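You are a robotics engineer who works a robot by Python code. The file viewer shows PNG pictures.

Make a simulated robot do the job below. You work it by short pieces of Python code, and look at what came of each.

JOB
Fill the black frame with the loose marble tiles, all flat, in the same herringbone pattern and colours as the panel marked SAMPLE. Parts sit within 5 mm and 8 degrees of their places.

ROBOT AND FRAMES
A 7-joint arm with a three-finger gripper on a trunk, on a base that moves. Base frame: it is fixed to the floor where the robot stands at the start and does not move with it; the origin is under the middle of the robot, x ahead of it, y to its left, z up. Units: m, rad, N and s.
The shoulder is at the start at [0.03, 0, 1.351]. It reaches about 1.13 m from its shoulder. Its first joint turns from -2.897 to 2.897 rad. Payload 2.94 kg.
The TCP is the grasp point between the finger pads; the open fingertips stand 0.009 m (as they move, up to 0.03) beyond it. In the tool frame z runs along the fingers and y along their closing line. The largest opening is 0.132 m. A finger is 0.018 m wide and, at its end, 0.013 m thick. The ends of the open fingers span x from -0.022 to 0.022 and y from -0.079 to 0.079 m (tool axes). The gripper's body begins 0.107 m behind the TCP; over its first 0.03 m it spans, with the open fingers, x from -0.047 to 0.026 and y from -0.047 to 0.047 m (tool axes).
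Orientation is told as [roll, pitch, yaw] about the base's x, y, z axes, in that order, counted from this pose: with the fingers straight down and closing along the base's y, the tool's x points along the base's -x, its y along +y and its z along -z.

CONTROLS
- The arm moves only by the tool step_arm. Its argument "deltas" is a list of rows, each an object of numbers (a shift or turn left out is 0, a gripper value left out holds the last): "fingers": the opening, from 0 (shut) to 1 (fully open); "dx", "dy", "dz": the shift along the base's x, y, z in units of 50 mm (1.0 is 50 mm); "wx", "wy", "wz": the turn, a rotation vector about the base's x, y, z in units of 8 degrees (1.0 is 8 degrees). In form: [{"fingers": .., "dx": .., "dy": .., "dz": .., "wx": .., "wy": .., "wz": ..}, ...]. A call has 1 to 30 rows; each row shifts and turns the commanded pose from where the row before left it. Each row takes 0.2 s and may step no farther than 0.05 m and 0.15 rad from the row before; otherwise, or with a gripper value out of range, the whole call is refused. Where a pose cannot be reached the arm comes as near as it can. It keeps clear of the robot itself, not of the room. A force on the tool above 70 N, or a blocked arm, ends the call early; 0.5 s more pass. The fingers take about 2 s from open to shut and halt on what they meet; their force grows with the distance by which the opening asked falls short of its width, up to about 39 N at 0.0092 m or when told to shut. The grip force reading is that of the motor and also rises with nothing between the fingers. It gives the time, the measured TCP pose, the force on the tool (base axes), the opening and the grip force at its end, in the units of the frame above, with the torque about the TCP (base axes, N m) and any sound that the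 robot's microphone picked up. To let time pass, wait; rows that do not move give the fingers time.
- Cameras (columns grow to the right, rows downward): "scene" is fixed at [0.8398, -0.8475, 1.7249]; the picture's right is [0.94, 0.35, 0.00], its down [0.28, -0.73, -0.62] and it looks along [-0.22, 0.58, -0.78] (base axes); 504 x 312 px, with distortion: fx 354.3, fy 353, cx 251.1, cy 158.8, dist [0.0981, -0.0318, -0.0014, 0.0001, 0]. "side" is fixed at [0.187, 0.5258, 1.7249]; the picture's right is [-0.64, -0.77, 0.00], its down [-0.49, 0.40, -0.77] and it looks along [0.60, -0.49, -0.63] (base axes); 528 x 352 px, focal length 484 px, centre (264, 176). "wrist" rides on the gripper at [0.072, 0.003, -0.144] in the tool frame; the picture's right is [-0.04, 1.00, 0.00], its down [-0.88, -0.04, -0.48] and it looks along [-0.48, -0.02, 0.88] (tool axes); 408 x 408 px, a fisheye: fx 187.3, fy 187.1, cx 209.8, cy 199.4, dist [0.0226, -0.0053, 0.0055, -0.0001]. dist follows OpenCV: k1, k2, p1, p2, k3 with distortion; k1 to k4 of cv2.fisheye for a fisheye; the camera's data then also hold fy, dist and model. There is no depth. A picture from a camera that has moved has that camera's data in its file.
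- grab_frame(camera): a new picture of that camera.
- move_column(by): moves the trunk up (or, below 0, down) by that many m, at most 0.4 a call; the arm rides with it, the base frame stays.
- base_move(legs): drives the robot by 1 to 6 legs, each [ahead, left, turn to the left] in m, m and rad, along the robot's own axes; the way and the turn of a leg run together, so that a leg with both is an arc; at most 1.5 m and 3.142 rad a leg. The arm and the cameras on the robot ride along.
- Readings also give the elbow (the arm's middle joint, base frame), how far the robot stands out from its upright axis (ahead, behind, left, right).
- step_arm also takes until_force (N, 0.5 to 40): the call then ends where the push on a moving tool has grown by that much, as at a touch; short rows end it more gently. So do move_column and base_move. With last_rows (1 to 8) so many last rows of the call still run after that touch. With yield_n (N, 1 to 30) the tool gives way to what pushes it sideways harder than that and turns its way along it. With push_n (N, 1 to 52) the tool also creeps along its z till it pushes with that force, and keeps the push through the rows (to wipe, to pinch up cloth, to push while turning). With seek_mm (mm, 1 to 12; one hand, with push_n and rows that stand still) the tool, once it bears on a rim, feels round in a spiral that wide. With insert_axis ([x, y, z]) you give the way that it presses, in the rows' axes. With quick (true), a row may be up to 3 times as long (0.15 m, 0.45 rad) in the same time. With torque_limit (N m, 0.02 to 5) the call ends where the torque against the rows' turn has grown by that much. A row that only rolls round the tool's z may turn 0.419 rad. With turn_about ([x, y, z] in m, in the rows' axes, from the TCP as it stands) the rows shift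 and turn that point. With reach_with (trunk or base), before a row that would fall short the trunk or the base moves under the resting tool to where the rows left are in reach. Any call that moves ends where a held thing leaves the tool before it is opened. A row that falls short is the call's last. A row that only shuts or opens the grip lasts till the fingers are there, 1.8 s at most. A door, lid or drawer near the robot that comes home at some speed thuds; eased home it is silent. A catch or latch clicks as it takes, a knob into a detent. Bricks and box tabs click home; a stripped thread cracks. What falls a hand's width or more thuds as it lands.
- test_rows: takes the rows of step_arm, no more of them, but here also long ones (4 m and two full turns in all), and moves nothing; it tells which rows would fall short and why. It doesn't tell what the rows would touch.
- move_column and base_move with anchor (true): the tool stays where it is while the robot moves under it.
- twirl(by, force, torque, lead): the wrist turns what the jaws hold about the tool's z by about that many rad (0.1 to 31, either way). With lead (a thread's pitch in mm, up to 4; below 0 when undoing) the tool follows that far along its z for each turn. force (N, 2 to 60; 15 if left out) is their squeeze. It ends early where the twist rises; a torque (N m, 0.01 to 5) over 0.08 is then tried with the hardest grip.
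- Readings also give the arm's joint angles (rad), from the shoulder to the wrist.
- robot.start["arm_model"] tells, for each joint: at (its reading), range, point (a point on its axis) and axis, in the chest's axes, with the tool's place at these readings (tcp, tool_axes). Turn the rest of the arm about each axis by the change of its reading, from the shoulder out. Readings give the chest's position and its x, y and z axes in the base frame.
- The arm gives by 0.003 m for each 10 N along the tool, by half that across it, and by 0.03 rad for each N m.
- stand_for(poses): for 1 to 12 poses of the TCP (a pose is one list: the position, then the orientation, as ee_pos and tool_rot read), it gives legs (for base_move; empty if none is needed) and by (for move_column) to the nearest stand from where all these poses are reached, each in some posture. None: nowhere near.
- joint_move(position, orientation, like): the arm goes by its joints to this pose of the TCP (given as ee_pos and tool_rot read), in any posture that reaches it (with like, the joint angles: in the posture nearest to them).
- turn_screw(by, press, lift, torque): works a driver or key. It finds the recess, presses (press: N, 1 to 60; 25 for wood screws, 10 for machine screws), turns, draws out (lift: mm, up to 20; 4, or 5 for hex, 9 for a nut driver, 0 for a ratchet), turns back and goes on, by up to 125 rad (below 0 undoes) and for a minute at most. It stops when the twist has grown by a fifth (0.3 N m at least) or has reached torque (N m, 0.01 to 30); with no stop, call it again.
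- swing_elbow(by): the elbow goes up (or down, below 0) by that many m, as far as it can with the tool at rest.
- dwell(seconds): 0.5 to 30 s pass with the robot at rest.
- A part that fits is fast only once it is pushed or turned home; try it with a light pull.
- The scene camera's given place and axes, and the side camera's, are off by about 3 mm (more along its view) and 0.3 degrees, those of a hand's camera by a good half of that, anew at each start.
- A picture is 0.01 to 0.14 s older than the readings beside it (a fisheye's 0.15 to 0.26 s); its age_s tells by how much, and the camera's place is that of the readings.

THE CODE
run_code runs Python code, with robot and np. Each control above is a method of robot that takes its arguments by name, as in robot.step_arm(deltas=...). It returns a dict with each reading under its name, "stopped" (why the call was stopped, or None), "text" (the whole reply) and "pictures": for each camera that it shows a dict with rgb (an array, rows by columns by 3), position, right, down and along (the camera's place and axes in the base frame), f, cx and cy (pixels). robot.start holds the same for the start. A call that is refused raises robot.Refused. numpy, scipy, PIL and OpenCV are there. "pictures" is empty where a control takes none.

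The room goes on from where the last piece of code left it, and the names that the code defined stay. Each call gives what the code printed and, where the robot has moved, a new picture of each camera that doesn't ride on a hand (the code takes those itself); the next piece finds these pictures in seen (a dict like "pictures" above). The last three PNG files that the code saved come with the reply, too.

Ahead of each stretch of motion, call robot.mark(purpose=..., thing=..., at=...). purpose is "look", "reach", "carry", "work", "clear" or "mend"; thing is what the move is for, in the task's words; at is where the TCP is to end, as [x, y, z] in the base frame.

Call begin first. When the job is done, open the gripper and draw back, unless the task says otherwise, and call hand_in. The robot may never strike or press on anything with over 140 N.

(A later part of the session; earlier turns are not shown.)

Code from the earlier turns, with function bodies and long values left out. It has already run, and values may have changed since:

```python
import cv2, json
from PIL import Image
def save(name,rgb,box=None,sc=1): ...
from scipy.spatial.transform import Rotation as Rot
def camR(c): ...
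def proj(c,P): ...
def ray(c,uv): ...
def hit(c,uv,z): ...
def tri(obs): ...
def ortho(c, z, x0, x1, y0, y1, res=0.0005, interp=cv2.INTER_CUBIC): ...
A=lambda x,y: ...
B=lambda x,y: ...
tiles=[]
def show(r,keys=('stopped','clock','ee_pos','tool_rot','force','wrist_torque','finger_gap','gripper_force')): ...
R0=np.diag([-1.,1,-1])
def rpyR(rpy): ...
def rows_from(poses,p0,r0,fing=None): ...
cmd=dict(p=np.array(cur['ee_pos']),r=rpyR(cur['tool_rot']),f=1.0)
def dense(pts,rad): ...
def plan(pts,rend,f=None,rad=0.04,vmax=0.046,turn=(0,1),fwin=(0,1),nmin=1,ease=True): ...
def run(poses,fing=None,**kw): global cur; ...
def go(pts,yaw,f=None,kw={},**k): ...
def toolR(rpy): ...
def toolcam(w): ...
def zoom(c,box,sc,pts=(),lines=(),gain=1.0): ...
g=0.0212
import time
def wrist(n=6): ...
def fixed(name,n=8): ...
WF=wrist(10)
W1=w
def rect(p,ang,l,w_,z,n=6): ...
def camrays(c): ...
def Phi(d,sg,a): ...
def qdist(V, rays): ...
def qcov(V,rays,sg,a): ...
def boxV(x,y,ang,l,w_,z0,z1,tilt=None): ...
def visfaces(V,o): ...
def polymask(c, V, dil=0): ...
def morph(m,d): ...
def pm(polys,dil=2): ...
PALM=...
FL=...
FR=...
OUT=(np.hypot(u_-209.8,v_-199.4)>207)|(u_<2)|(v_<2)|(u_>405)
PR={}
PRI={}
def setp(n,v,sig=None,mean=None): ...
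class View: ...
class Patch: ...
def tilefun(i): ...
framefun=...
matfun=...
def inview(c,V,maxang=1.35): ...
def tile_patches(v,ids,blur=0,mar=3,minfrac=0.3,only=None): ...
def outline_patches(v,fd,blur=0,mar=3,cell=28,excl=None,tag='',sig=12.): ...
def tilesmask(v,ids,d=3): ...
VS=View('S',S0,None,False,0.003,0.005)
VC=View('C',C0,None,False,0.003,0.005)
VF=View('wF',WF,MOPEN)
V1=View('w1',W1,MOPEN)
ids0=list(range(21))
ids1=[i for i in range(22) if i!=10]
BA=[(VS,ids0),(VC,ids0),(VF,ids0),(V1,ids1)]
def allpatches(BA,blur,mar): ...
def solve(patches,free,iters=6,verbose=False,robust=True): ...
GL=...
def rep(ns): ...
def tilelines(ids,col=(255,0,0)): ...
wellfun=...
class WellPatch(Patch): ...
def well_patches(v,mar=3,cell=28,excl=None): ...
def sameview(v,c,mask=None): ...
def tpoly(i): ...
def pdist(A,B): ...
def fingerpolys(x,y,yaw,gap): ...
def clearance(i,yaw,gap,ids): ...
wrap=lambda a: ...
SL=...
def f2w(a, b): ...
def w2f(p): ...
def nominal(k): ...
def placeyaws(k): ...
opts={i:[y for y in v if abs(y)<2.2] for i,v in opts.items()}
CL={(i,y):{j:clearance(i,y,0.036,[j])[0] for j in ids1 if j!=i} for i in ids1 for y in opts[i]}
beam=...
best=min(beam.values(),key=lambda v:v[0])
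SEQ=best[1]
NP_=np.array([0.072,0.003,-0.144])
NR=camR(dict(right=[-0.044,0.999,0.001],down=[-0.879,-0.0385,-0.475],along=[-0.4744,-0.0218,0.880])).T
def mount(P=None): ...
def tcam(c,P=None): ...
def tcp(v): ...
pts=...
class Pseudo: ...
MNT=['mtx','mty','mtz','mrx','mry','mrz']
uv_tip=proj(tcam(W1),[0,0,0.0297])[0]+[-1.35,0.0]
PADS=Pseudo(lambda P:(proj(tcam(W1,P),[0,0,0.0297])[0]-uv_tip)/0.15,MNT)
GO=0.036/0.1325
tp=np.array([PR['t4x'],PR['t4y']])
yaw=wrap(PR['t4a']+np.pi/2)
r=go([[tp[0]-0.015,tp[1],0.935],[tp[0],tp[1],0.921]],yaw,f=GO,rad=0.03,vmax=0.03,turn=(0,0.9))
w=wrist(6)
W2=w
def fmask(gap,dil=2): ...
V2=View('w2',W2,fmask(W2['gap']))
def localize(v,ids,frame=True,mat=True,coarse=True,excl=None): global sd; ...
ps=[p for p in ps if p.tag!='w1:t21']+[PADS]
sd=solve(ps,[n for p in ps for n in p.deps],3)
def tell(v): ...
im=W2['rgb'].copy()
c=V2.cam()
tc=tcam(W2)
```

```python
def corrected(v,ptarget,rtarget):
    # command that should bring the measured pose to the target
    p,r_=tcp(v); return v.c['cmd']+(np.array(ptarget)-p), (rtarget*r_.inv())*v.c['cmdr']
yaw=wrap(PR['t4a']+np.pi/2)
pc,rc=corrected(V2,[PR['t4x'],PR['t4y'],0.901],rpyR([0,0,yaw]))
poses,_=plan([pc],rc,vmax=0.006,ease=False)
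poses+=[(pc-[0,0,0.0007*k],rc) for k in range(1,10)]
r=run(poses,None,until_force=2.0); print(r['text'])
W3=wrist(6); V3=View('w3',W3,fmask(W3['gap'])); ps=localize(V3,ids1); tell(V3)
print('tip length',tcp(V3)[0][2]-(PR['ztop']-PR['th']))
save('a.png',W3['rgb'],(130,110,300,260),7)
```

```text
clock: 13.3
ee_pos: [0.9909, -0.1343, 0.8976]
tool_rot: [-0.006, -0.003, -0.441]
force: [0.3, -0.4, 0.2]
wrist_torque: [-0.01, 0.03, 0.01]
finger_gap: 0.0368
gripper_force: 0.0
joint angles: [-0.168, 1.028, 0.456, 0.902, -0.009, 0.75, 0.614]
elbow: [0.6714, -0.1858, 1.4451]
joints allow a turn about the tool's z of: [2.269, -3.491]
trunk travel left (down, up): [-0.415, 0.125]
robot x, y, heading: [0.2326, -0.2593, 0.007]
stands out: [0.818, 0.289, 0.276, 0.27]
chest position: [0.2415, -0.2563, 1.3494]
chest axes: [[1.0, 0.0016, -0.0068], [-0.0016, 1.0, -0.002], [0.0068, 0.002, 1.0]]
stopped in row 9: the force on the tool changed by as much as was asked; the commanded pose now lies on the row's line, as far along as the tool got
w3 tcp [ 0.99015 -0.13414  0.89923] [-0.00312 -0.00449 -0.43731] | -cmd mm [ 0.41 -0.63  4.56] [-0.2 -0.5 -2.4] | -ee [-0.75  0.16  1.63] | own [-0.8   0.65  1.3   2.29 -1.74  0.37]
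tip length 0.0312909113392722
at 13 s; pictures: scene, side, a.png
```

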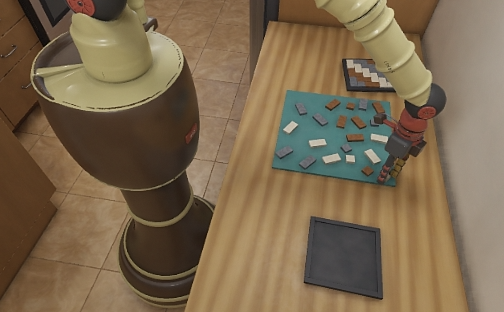

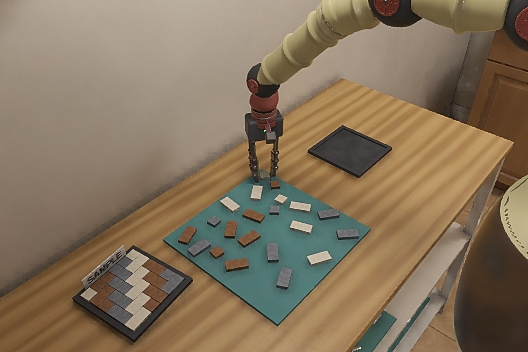

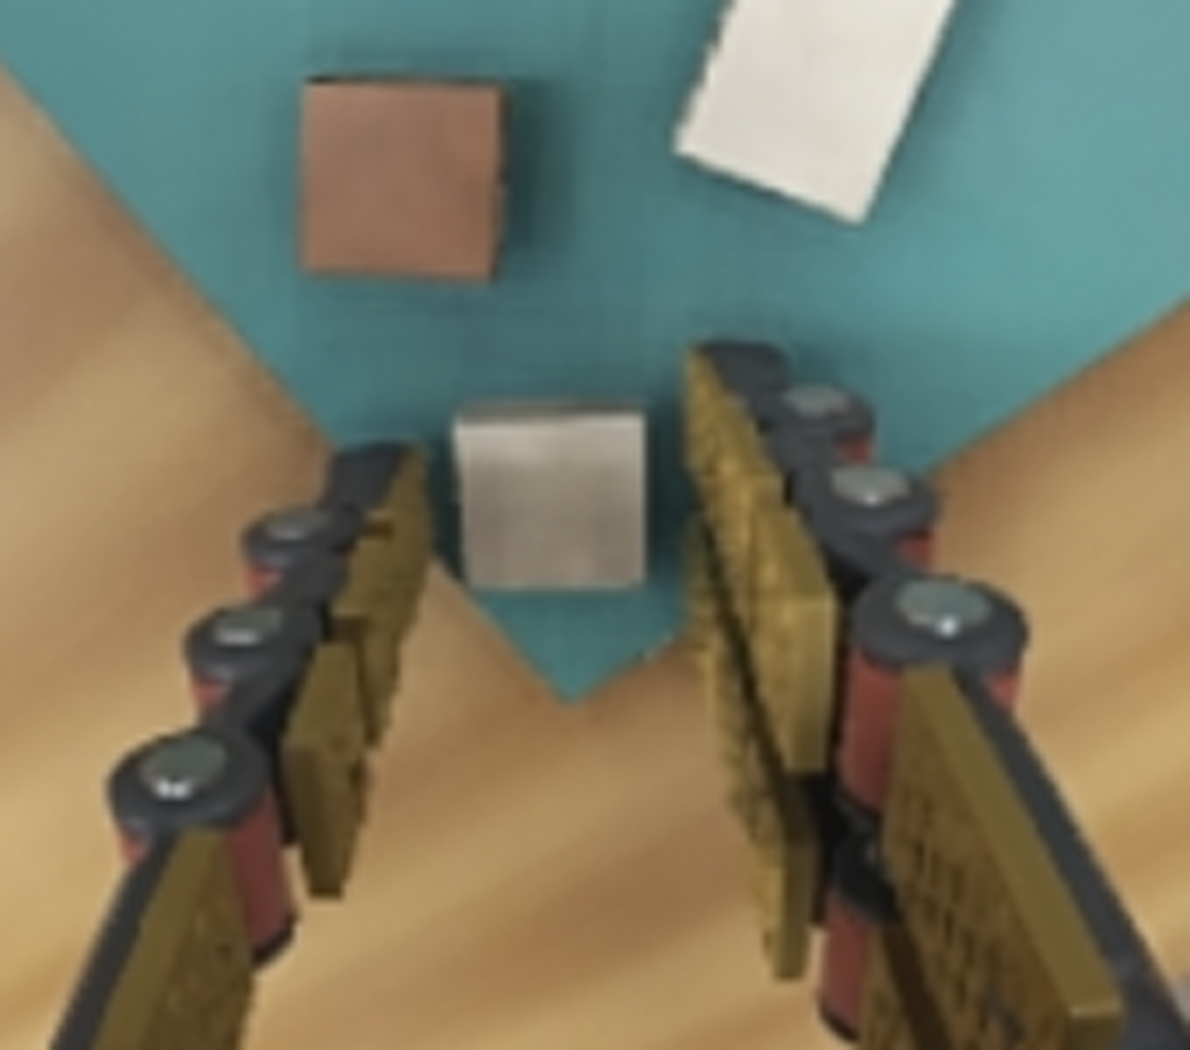

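```python
r=robot.step_arm(deltas=[dict(dz=-0.02),dict(dz=0),dict(dz=0),dict(dz=0),dict(dz=0)]); cur=r; print(r['text'])
W4=wrist(6); V4=View('w4',W4,fmask(W4['gap']),st=0.001,sr=0.002); ps=localize(V4,ids1); tell(V4)
print('tip length',tcp(V4)[0][2]-(PR['ztop']-PR['th']))
for v in (VF,V1,V2,V3):
    for n in v.own[:3]: PRI[n]=(0,0.001)
    for n in v.own[3:]: PRI[n]=(0,0.002)
```

```text
clock: 14.4
ee_pos: [0.9908, -0.1345, 0.8975]
tool_rot: [-0.005, -0.002, -0.44]
force: [0.4, 2.0, 2.3]
mean force: [-0.15, 1.03, 2.46]
wrist_torque: [0.1, 0.0, 0.0]
finger_gap: 0.0368
gripper_force: 0.1
joint angles: [-0.166, 1.028, 0.456, 0.901, -0.005, 0.75, 0.609]
elbow: [0.672, -0.1891, 1.4427]
joints allow a turn about the tool's z of: [2.269, -3.491]
trunk travel left (down, up): [-0.415, 0.125]
robot x, y, heading: [0.2326, -0.2593, 0.007]
stands out: [0.817, 0.289, 0.276, 0.27]
chest position: [0.2411, -0.2561, 1.3494]
chest axes: [[1.0, 0.0017, -0.0065], [-0.0017, 1.0, -0.0021], [0.0065, 0.0021, 1.0]]
w4 tcp [ 0.99063 -0.13418  0.89911] [-0.00077 -0.00339 -0.43754] | -cmd mm [ 0.89 -0.66  4.44] [ 2.4 -0.5 -2.6] | -ee [-0.17  0.32  1.61] | own [ 0.19 -0.94 -0.53 -0.93 -1.21  1.51]
tip length 0.031169801877489633
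at 14 s; pictures: scene, side
```

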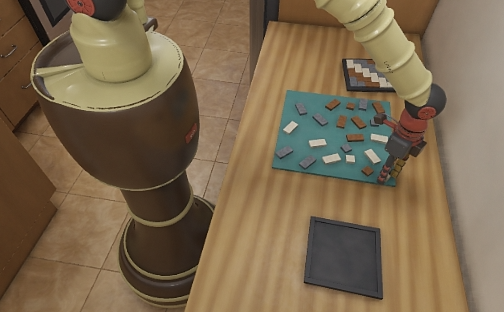

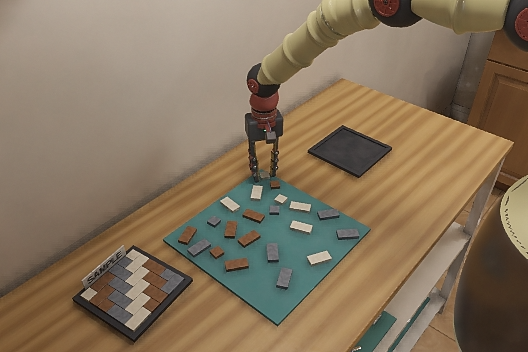

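```python
TIP=0.0312
cmd['p'][2]=0.8983
GC=0.163
p1=cmd['p']+[-0.0008,0.0003,0.0059]; r1=Rot.from_rotvec([0.002,0.003,0.003])*cmd['r']
r=run([(p1,r1),(p1,r1),(p1,r1),(p1,r1)],[None,None,GC,GC]); show(r)
W5=wrist(6); V5=View('w5',W5,fmask(0.024),st=0.001,sr=0.002)
idsm=[i for i in ids1 if i!=4]
ps=localize(V5,idsm); tell(V5)
print('tips under tile top mm',(PR['ztop']-(tcp(V5)[0][2]-TIP))*1e3)
im=W5['rgb'].copy(); im[V5.mask]=im[V5.mask]*0.8+np.array([50,0,0],np.uint8); c=V5.cam(); c['rgb']=im
Image.fromarray(np.hstack([zoom(V5.cam(),np.array([165,135,255,225]),9),zoom(c,np.array([165,135,255,225]),9,lines=tilelines([4]))])).save('a.png')
save('b.png',W5['rgb'],None,3)
```

```text
{'stopped': None, 'clock': 16.1, 'ee_pos': [0.9897, -0.1337, 0.9039], 'tool_rot': [-0.005, -0.003, -0.431], 'force': [-0.1, 0.3, 1.4], 'wrist_torque': [0.03, 0.01, 0.0], 'finger_gap': 0.0251, 'gripper_force': 12.5}
w5 tcp [ 0.9898  -0.13299  0.9045 ] [-0.00251 -0.00225 -0.42916] | -cmd mm [0.86 0.23 0.3 ] [-0.7 -1.7  2.7] | -ee [0.1  0.71 0.6 ] | own [ 0.03  0.17 -0.77  1.99 -0.22  0.84]
tips under tile top mm 3.809986902123974
at 16 s; pictures: scene, side, a.png, b.png
```

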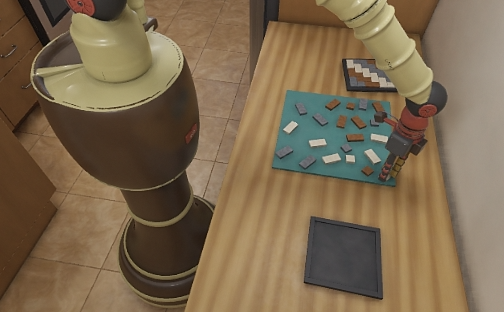

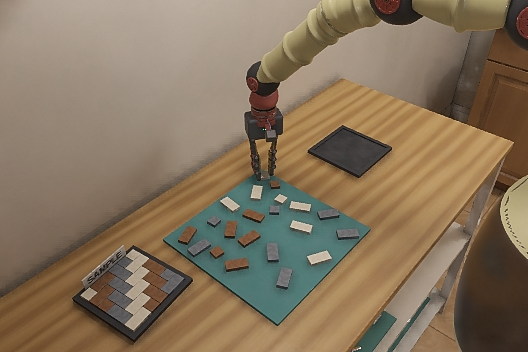

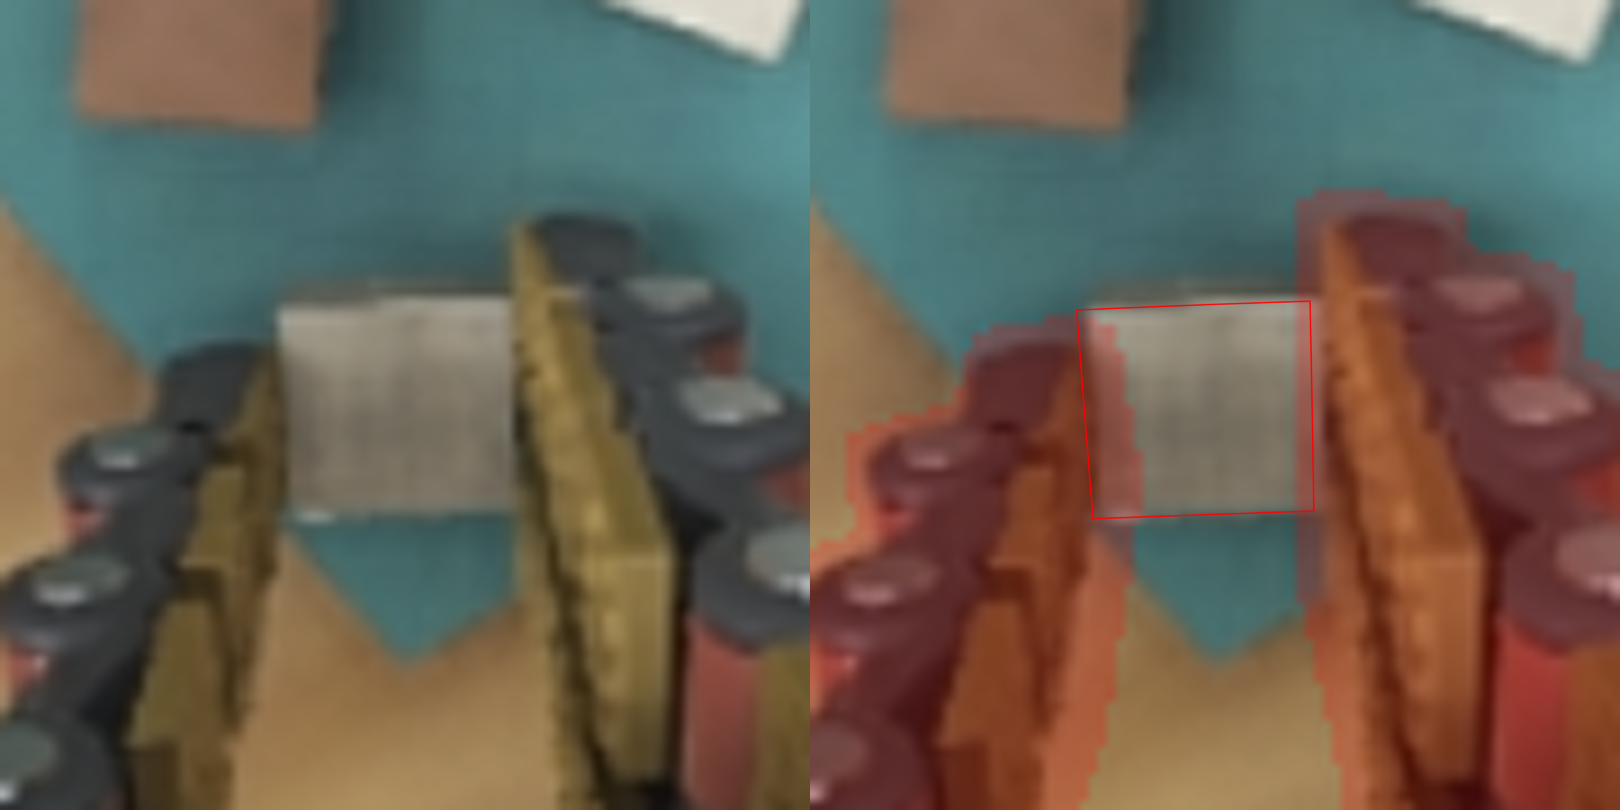

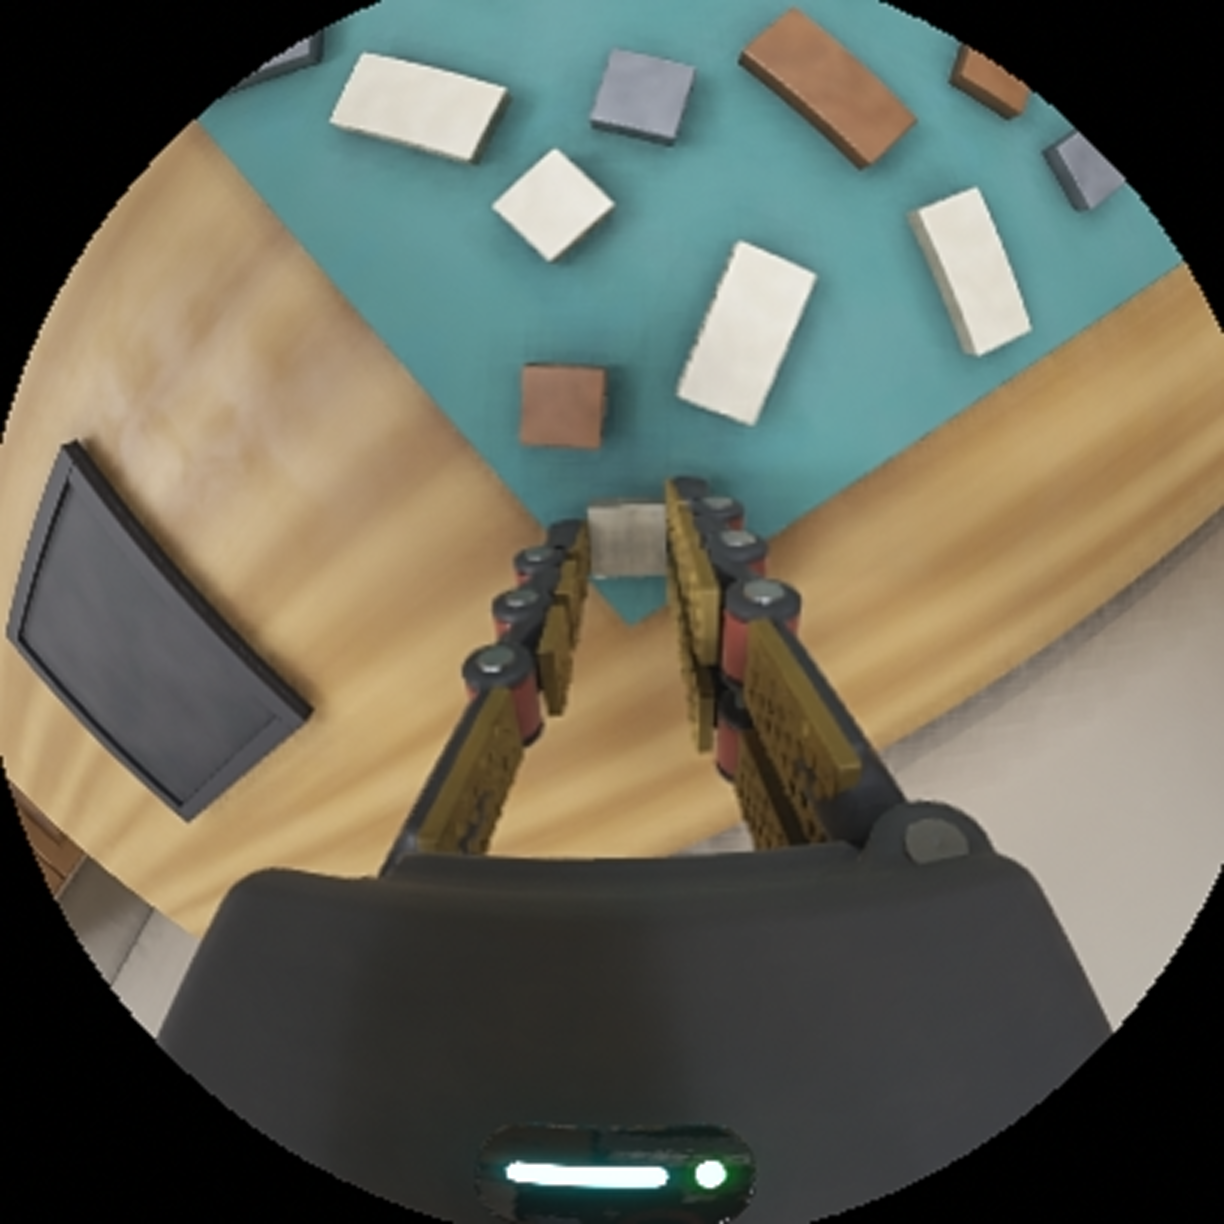

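```python
def zfloor(): return PR['ztab']+PR['fh']-PR['fd']
def inhand(v,i):
    p,r_=tcp(v); d=r_.inv().apply(np.array([PR[f't{i}x'],PR[f't{i}y'],PR['ztop']-PR['th']])-p); d[1]=0.0
    return d   # tile's bottom centre from the TCP, in the hand's level axes
HOLD=inhand(V5,4); print(HOLD)
k=0; i,yg,yp,_=SEQ[k]
tgt=np.array([1,1])*(0.157/2-0.0125-0.0015)
xy=f2w(*tgt); rt=rpyR([0,0,yp]); ph=np.r_[xy,zfloor()+0.013]-rt.apply(HOLD)
robot.mark(purpose='carry',thing='white square marble tile to the far left corner of the black frame',at=[ph[0],ph[1],ph[2]-0.012])
p0=cmd['p']
r=go([[p0[0],p0[1],0.955],[ph[0],ph[1],0.955],ph],yp,rad=0.035,vmax=0.04,turn=(0.1,0.85)); show(r)
W6=wrist(6); V6=View('w6',W6,fmask(0.024),st=0.001,sr=0.002)
ps=localize(V6,idsm); tell(V6); print([(p.tag[3:],round(float(p.rms),1)) for p in ps])
def heldV(v,kind,hold=None):
    p,r_=tcp(v); h=HOLD if hold is None else hold
    return r_.apply(boxV(h[0],h[1],0,PR['tl'] if kind=='L' else PR['tw'],PR['tw'],h[2],h[2]+PR['th']))+p
def loop(V,n=6): return np.vstack([np.linspace(V[j],V[(j+1)%4],n) for j in range(4)])
def framelines():
    V=wellfun[0](PR); return [(loop(V[:4],20),(255,0,0)),(loop(framefun[0](PR)[:4],20),(255,0,0))]
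Image.fromarray(zoom(V6.cam(),np.array([0,0,408,300]),4,lines=framelines()+[(loop(heldV(V6,'S')[:4]),(0,255,0))],gain=1.3)).save('a.png')
Image.fromarray(np.hstack([zoom(V6.cam(),np.array([165,135,255,225]),9,gain=1.4),zoom(V6.cam(),np.array([165,135,255,225]),9,gain=1.4,lines=framelines()+[(loop(heldV(V6,'S')[:4]),(0,255,0))])])).save('b.png')
```

```text
[-0.00028  0.      -0.03656]
{'stopped': None, 'clock': 19.0, 'ee_pos': [0.9814, -0.3382, 0.9173], 'tool_rot': [-0.001, 0.004, 0.156], 'force': [-0.4, 0.3, 0.1], 'wrist_torque': [0.01, -0.01, 0.03], 'finger_gap': 0.0251, 'gripper_force': 12.9}
w6 tcp [ 0.98151 -0.33895  0.91573] [0.00214 0.00098 0.15698] | -cmd mm [ 1.6  -0.96 -1.15] [ 2.   1.3 -0.2] | -ee [ 0.11 -0.75 -1.57] | own [ 1.01 -1.33 -1.4  -1.01  0.49  1.67]
[('t2', 6.7), ('t3', 7.1), ('t5', 6.6), ('t9', 7.3), ('t13', 8.8), ('t21', 8.3), ('fr', 7.7), ('fr', 5.5), ('fr', 5.9), ('fr', 5.7), ('fr', 4.4), ('fr', 7.8), ('fr', 4.8), ('fr', 4.1), ('fr', 7.2), ('fr', 4.0), ('fr', 8.0), ('fr', 4.2), ('fr', 7.6), ('fr', 8.0), ('fr', 8.5), ('fr', 9.0), ('fr', 5.4), ('fr', 5.5), ('fr', 6.0), ('fr', 4.6), ('mat', 8.7), ('mat', 7.1), ('mat', 7.7), ('mat', 6.6), ('mat', 4.1)]
at 19 s; pictures: scene, side, a.png, b.png
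```

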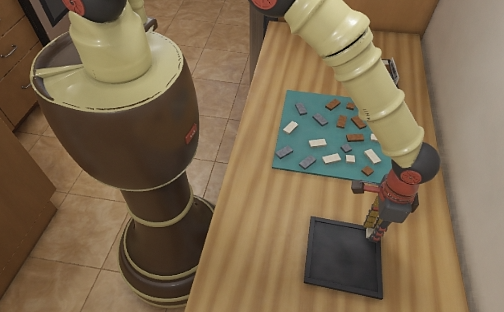

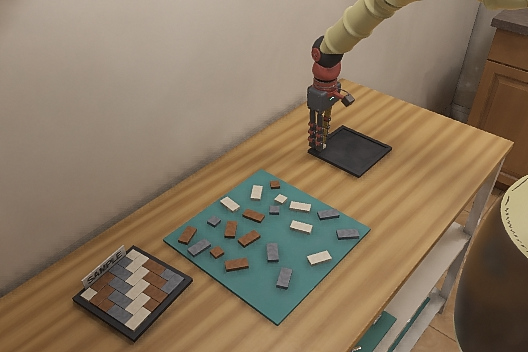

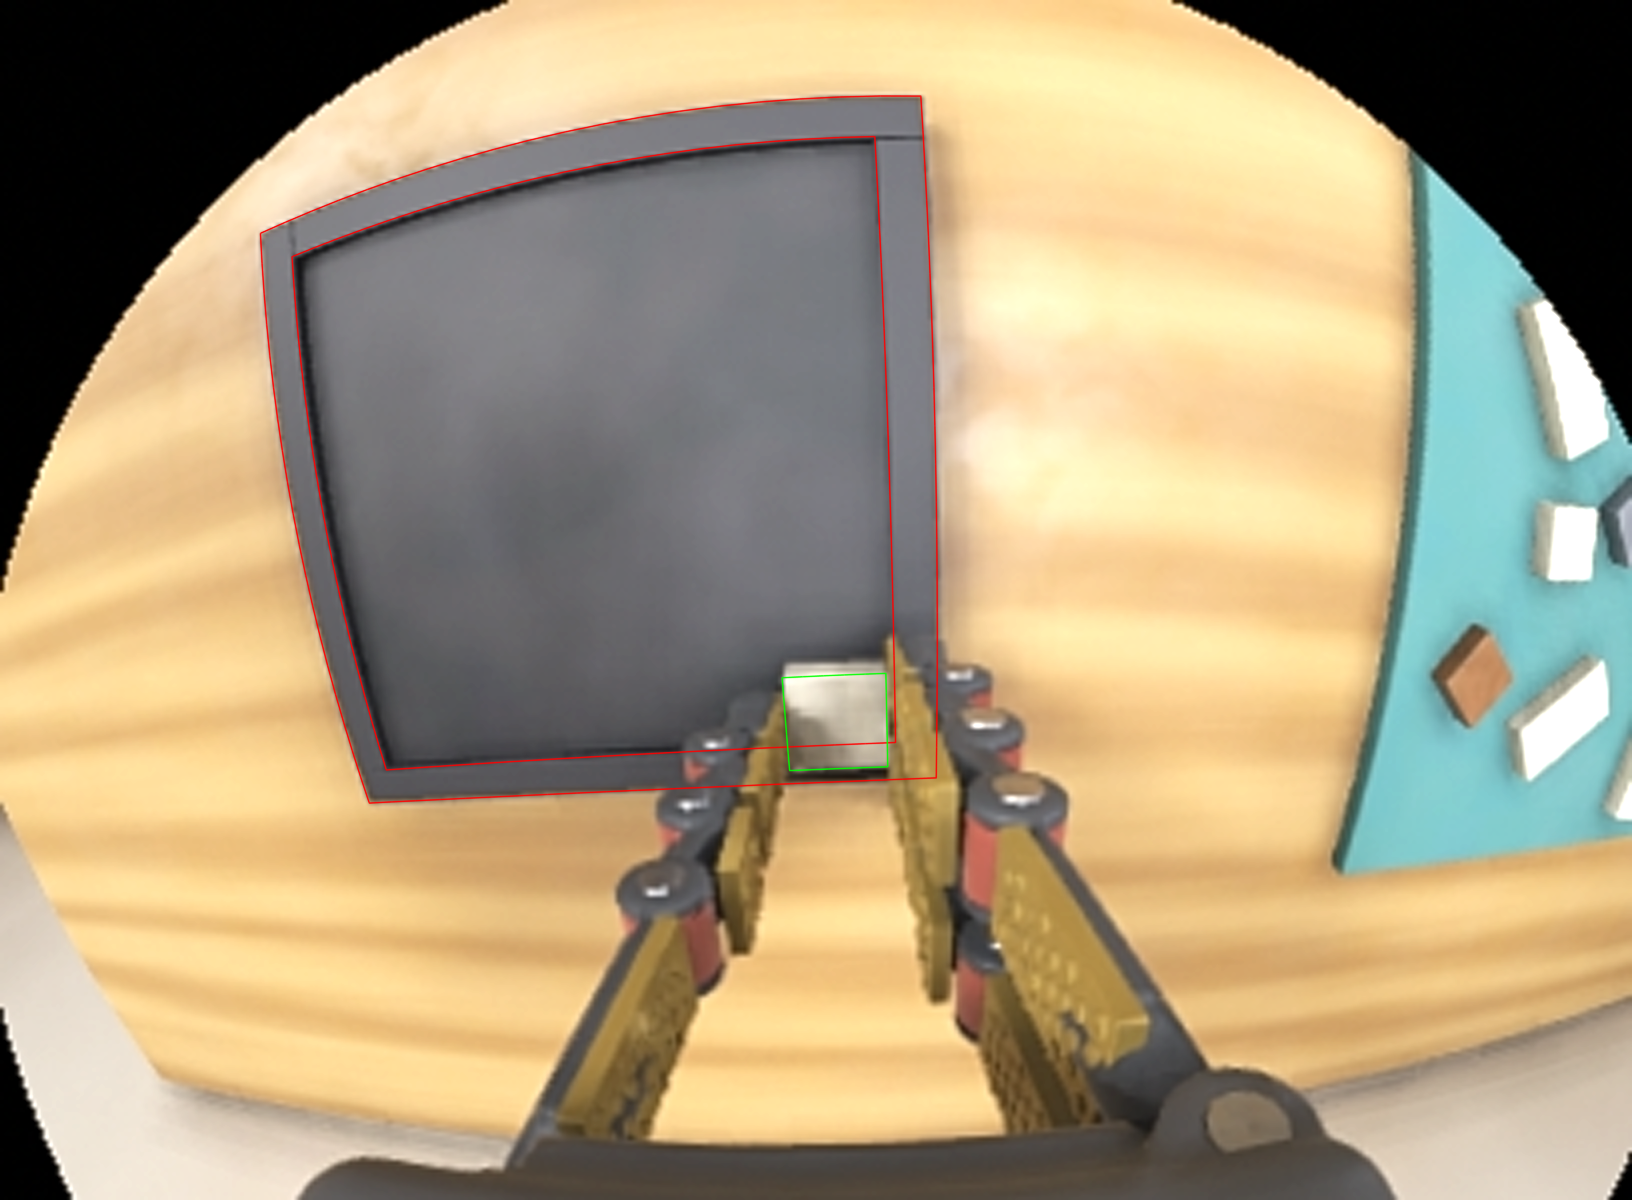

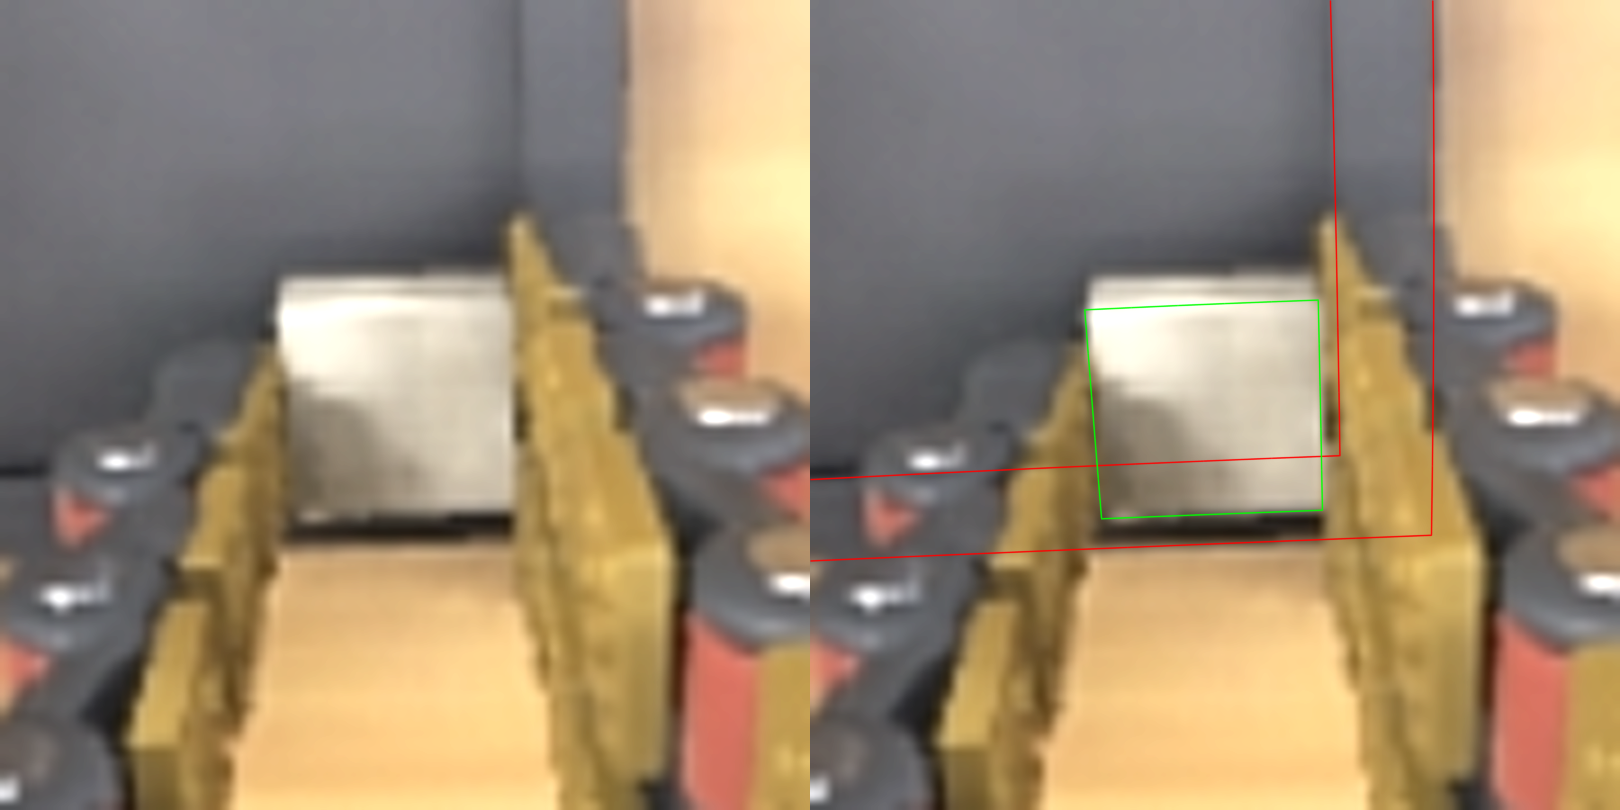

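```python
BA=[(VS,ids0),(VC,ids0),(VF,ids0),(V1,[i for i in ids1]),(V2,ids1),(V3,ids1),(V4,ids1),(V5,idsm),(V6,idsm)]
def heldmask(v,kind,d=3): return polymask(v.cam(),heldV(v,kind),d)
V6.mask=V6.mask|heldmask(V6,'S'); V5.mask=V5.mask|heldmask(V5,'S')
t0=time.time()
ps=allpatches(BA,0,3); ps=[p for p in ps if p.tag!='w1:t21']+[PADS]+well_patches(V6)+well_patches(VF)+well_patches(V1)+well_patches(V2)
sd=solve(ps,[n for p in ps for n in p.deps],3,True); rep(GL+['fi','fd']); print(time.time()-t0)
for v in (VF,V1,V2,V3,V4,V5,V6): tell(v)
TIP=np.mean([tcp(v)[0][2]-(PR['ztop']-PR['th']) for v in (V3,V4)]); print('TIP',TIP)
HOLD=inhand(V5,4); print(HOLD)
def held_in_frame(v,hold=None):
    p,r_=tcp(v); b=p+r_.apply(HOLD if hold is None else hold); e=r_.as_euler('xyz')
    return w2f(b), b[2]-zfloor(), np.degrees(wrap(e[2]-PR['fa'])), e[:2]
print(held_in_frame(V6))
```

```text
0 102714 0.00756
1 99041 0.00246
2 98801 0.00086
tw 0.02495(0.18), tl 0.05099(0.19), th 0.00921(0.02), ztop 0.87728(1.22), ztab 0.86209(1.23), fh 0.01095(0.03), fx 0.92564(0.65), fy -0.41159(0.57), fa 0.15710(1.47), fo 0.18032(0.29), mx 0.81539(0.65), my -0.00261(0.55), ma 0.16974(1.47), ms 0.36127(0.58), biasW 0.00039(0.17), biasB -0.00022(0.17), biasG -0.00017(0.17), mtx 0.00143(0.22), mty 0.00087(0.24), mtz 0.00045(1.19), mrx 0.00115(0.73), mry 0.00039(0.99), mrz 0.00010(1.42), fi 0.15697(0.25), fd 0.00454(0.03)
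30.357290267944336
wF tcp [ 0.89096 -0.40948  0.99156] [-0.00046  0.00007  0.15811] | -cmd mm [0.96 0.52 1.56] [-0.5 -0.  -1.9] | -ee [-1.04 -0.08 -1.74] | own [-0.41  0.21 -1.14  0.02 -1.36  0.19]
w1 tcp [ 0.88432 -0.13688  0.93179] [-0.00492  0.00055  0.13943] | -cmd mm [-0.68  0.62 -0.21] [-5.  -0.1 -0.6] | -ee [0.82 1.92 0.39] | own [-0.12 -0.01  0.11 -0.17  0.78  0.7 ]
w2 tcp [ 0.98934 -0.13405  0.92126] [ 0.00263  0.00368 -0.43143] | -cmd mm [-0.55 -0.32  0.26] [3.9 2.2 1.3] | -ee [-0.26  1.55  0.06] | own [ 0.81  0.41  1.32  0.08  2.32 -2.02]
w3 tcp [ 0.99014 -0.13418  0.89943] [-0.00392 -0.00451 -0.43806] | -cmd mm [ 0.4  -0.66  4.75] [-0.9 -0.2 -3.2] | -ee [-0.76  0.12  1.83] | own [-0.74  0.77  1.49  1.55 -1.43 -0.38]
w4 tcp [ 0.99063 -0.13421  0.89931] [-0.00159 -0.00339 -0.43827] | -cmd mm [ 0.89 -0.69  4.63] [ 1.7 -0.1 -3.4] | -ee [-0.17  0.29  1.81] | own [ 0.26 -0.82 -0.34 -1.67 -0.86  0.77]
w5 tcp [ 0.98979 -0.13303  0.90471] [-0.00327 -0.00232 -0.42998] | -cmd mm [0.85 0.19 0.51] [-1.4 -1.4  1.9] | -ee [0.09 0.67 0.81] | own [ 0.08  0.28 -0.57  1.27  0.04  0.02]
w6 tcp [ 0.98108 -0.3391   0.91599] [0.00183 0.00112 0.15584] | -cmd mm [ 1.17 -1.11 -0.89] [ 1.6  1.4 -1.3] | -ee [-0.32 -0.9  -1.31] | own [ 0.59 -1.35 -1.13 -1.34  0.58  0.53]
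TIP 0.03130026321918178
[-0.00031  0.      -0.03664]
(array([0.06575, 0.06298]), np.float64(0.010844963113803452), np.float64(-0.07249839790924772), array([0.00183, 0.00112]))
at 19 s; pictures: none, as the robot has not moved
```

```python
def zfloor(): return PR['ztab']+0.0061
YOFF=0.0002
HOLD[1]=YOFF
def aim(v,ab,zb,yaw,hold=None):
    rt=rpyR([0,0,yaw]); pt=np.r_[f2w(*ab),zfloor()+zb]-rt.apply(HOLD if hold is None else hold)
    return corrected(v,pt,rt)
NV=[7]
def look(ids,gap,kind=None,n=4,frame=True,excl=None):
    w=wrist(n); v=View(f'w{NV[0]}',w,fmask(gap),st=0.001,sr=0.002); NV[0]+=1
    if kind: v.mask=v.mask|heldmask(v,kind,4)
    v.ps=localize(v,ids,frame=frame,excl=excl); v.ids=list(ids); return v
def hf(v):
    ab,z,a,t=held_in_frame(v); print(v.name,'held: ab',(ab*1e3).round(2),'z',round(z*1e3,2),'yaw',round(a,2),'tilt',(t*1e3).round(1))
pc,rc=aim(V6,(0.0646,0.0646),0.0012,PR['fa'])
pm_=pc+[0,0,0.006]
r=run([(pm_,rc),(pc+[0,0,0.002],rc),(pc,rc)]); show(r)
V7=look(idsm,0.024,'S'); tell(V7); hf(V7)
def closeup(v,lines,name='a.png',gain=1.4,box=(160,125,260,225),sc=8):
    Image.fromarray(np.hstack([zoom(v.cam(),np.array(box),sc,gain=gain),zoom(v.cam(),np.array(box),sc,gain=gain,lines=lines)])).save(name)
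closeup(V7,framelines()+[(loop(heldV(V7,'S')[:4]),(0,255,0))])
```

```text
{'stopped': None, 'clock': 19.9, 'ee_pos': [0.9802, -0.3386, 0.9085], 'tool_rot': [0.001, 0.002, 0.156], 'force': [-2.2, 0.3, 4.6], 'wrist_torque': [0.1, 0.05, 0.03], 'finger_gap': 0.0251, 'gripper_force': 12.5}
w7 tcp [ 0.97884 -0.3369   0.90888] [0.00222 0.00088 0.15603] | -cmd mm [ 0.34 -0.18  1.96] [ 3.7  2.6 -2.4] | -ee [-1.36  1.7   0.38] | own [-0.28 -1.12 -1.35 -0.57 -1.12  0.31]
w7 held: ab [63.89 65.73] z 4.05 yaw -0.06 tilt [2.2 0.9]
at 20 s; pictures: scene, side, a.png
```

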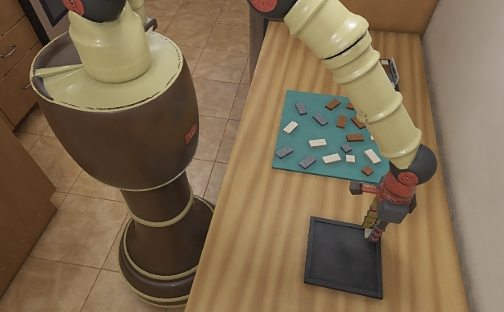

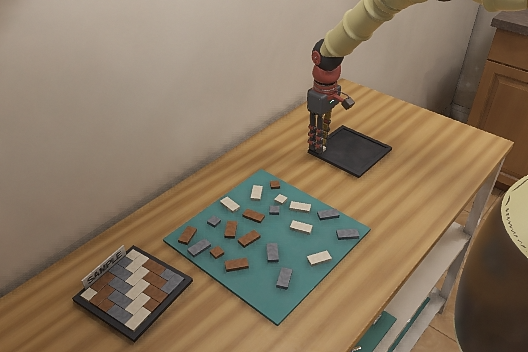

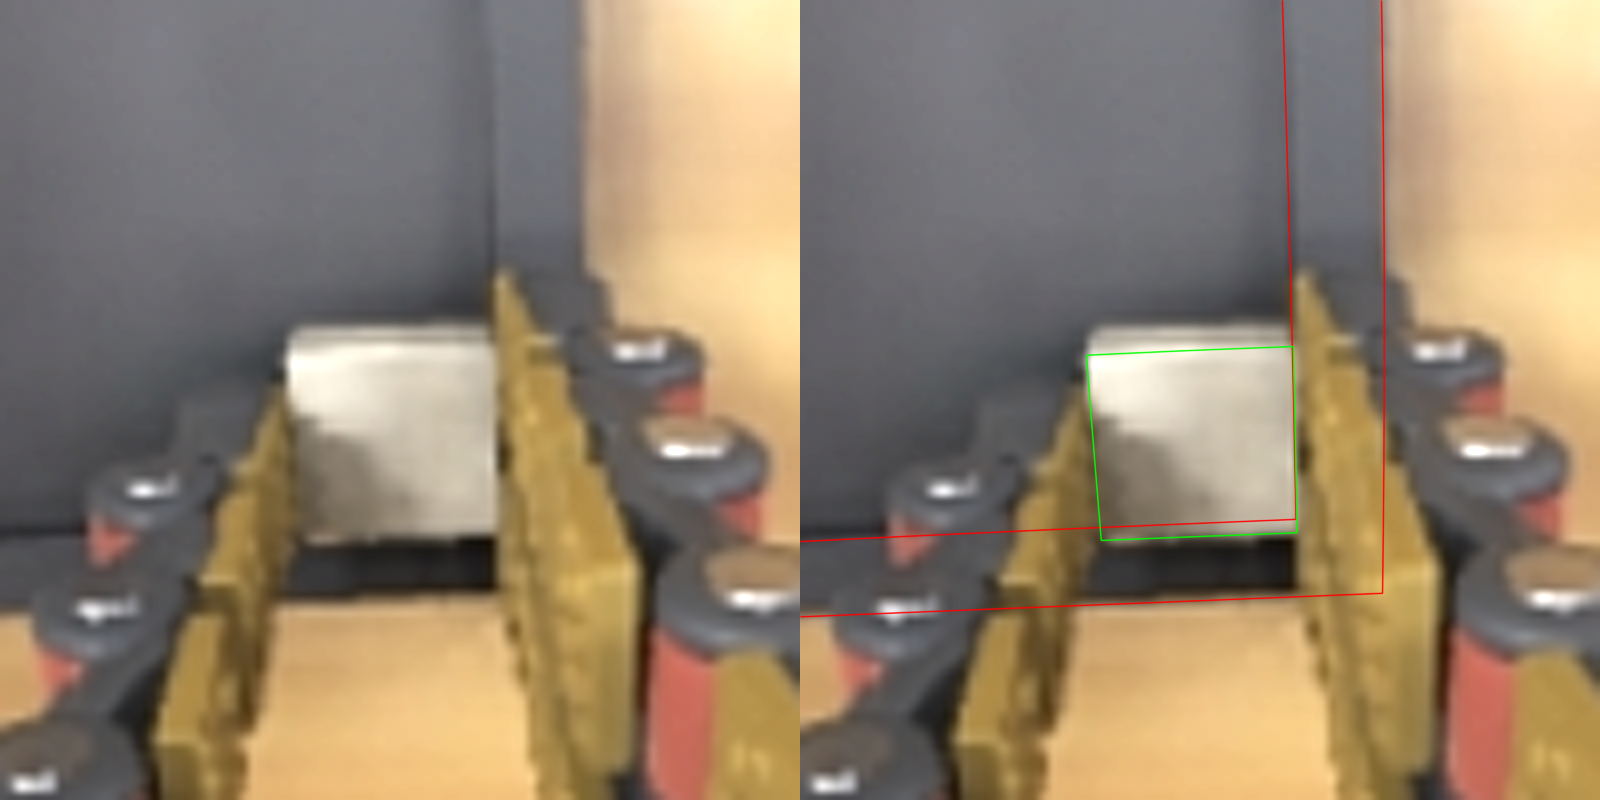

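```python
print(V7.c['age_s'],V6.c['age_s'])
V8=look(idsm,0.024,'S'); tell(V8); hf(V8)
cur=robot.dwell(seconds=0.5); print(cur['text'])
V9=look(idsm,0.024,'S'); tell(V9); hf(V9)
closeup(V9,framelines()+[(loop(heldV(V9,'S')[:4]),(0,255,0))])
```

```text
0.205 0.202
w8 tcp [ 0.97884 -0.33691  0.90888] [0.00225 0.00088 0.15602] | -cmd mm [ 0.34 -0.19  1.96] [ 3.7  2.6 -2.4] | -ee [-1.36  1.69  0.38] | own [-0.28 -1.13 -1.35 -0.54 -1.12  0.3 ]
w8 held: ab [63.89 65.72] z 4.05 yaw -0.06 tilt [2.2 0.9]
clock: 20.4
ee_pos: [0.9805, -0.3387, 0.9081]
tool_rot: [0.001, 0.004, 0.156]
force: [-1.6, 0.6, 6.3]
mean force: [-1.39, -0.32, 6.05]
wrist_torque: [0.08, 0.04, 0.02]
finger_gap: 0.0251
gripper_force: 12.8
joint angles: [0.113, 0.969, 0.482, 0.965, 0.003, 0.724, -0.271]
elbow: [0.6713, -0.3038, 1.4642]
trunk travel left (down, up): [-0.415, 0.125]
robot x, y, heading: [0.2326, -0.2593, 0.007]
stands out: [0.805, 0.289, 0.272, 0.27]
chest position: [0.2386, -0.257, 1.3497]
chest axes: [[1.0, 0.0016, -0.0056], [-0.0016, 1.0, -0.0003], [0.0056, 0.0003, 1.0]]
w9 tcp [ 0.97905 -0.33711  0.90843] [0.00372 0.00184 0.15585] | -cmd mm [ 0.55 -0.39  1.51] [ 5.   3.8 -2.6] | -ee [-1.45  1.59  0.33] | own [-0.2  -1.31 -1.43  0.77 -0.52  0.03]
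w9 held: ab [64.03 65.55] z 3.6 yaw -0.07 tilt [3.7 1.8]
at 20 s; pictures: scene, side, a.png
```

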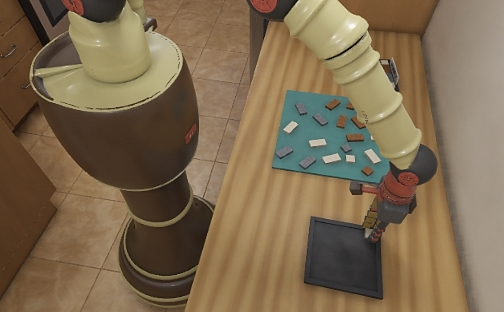

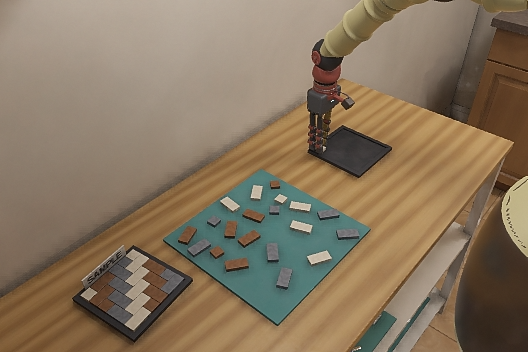

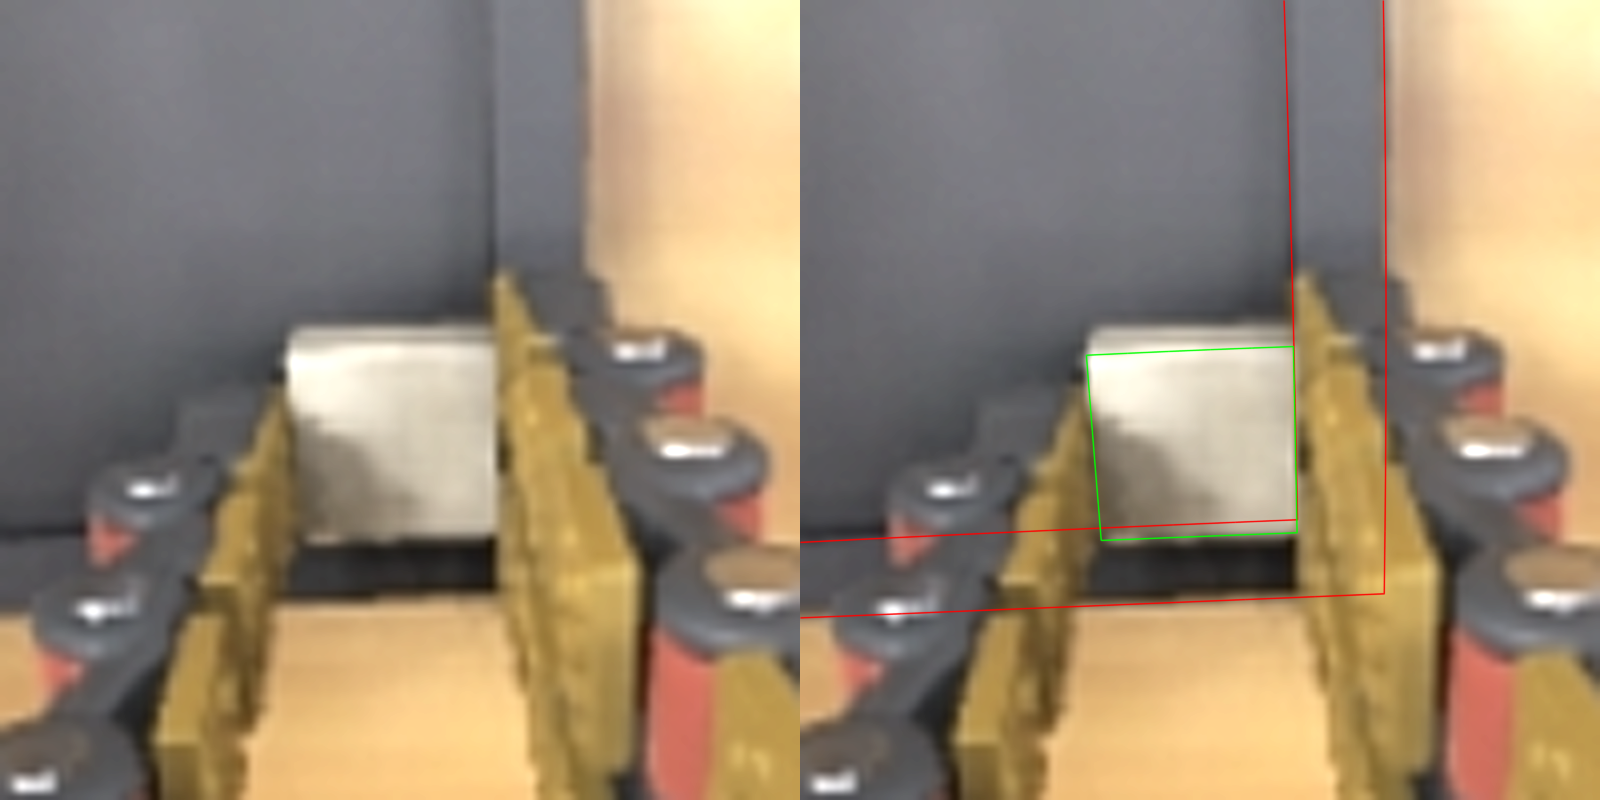

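```python
robot.mark(purpose='mend',thing='white square marble tile, off the rim of the black frame',at=list(cmd['p']))
ub=np.r_[f2w(0,1)-f2w(0,0),0]; ua=np.r_[f2w(1,0)-f2w(0,0),0]; uz=np.array([0,0,1.])
p0=cmd['p'].copy(); rc=cmd['r']
p1=p0-0.0012*ub+0.0003*ua
r=run([(p0+0.003*uz,rc),(p1+0.003*uz,rc),(p1+0.001*uz,rc),(p1-0.0003*uz,rc),(p1-0.0003*uz,rc),(p1-0.0003*uz,rc)]); print(r['text'])
V10=look(idsm,0.024,'S'); tell(V10); hf(V10)
closeup(V10,framelines()+[(loop(heldV(V10,'S')[:4]),(0,255,0))])
```

```text
clock: 21.7
ee_pos: [0.9805, -0.3367, 0.9089]
tool_rot: [0.001, 0.004, 0.156]
force: [-1.8, 1.0, 5.7]
mean force: [-1.88, 0.22, 5.67]
wrist_torque: [0.13, 0.04, 0.02]
finger_gap: 0.0251
gripper_force: 12.6
joint angles: [0.113, 0.972, 0.482, 0.962, 0.003, 0.724, -0.271]
elbow: [0.6728, -0.3035, 1.4611]
joints allow a turn about the tool's z of: [3.142, -2.618]
trunk travel left (down, up): [-0.415, 0.125]
robot x, y, heading: [0.2326, -0.2593, 0.007]
stands out: [0.806, 0.289, 0.272, 0.27]
chest position: [0.2386, -0.2569, 1.3498]
chest axes: [[1.0, 0.0016, -0.0056], [-0.0016, 1.0, -0.0003], [0.0056, 0.0003, 1.0]]
w10 tcp [ 0.97976 -0.33713  0.90837] [0.00348 0.00152 0.15623] | -cmd mm [0.77 0.72 1.75] [ 4.8  3.4 -2.2] | -ee [-0.74 -0.43 -0.53] | own [-0.54 -1.53 -0.61  0.42  0.59  0.08]
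w10 held: ab [64.74 65.4 ] z 3.55 yaw -0.05 tilt [3.5 1.5]
at 22 s; pictures: scene, side, a.png
```

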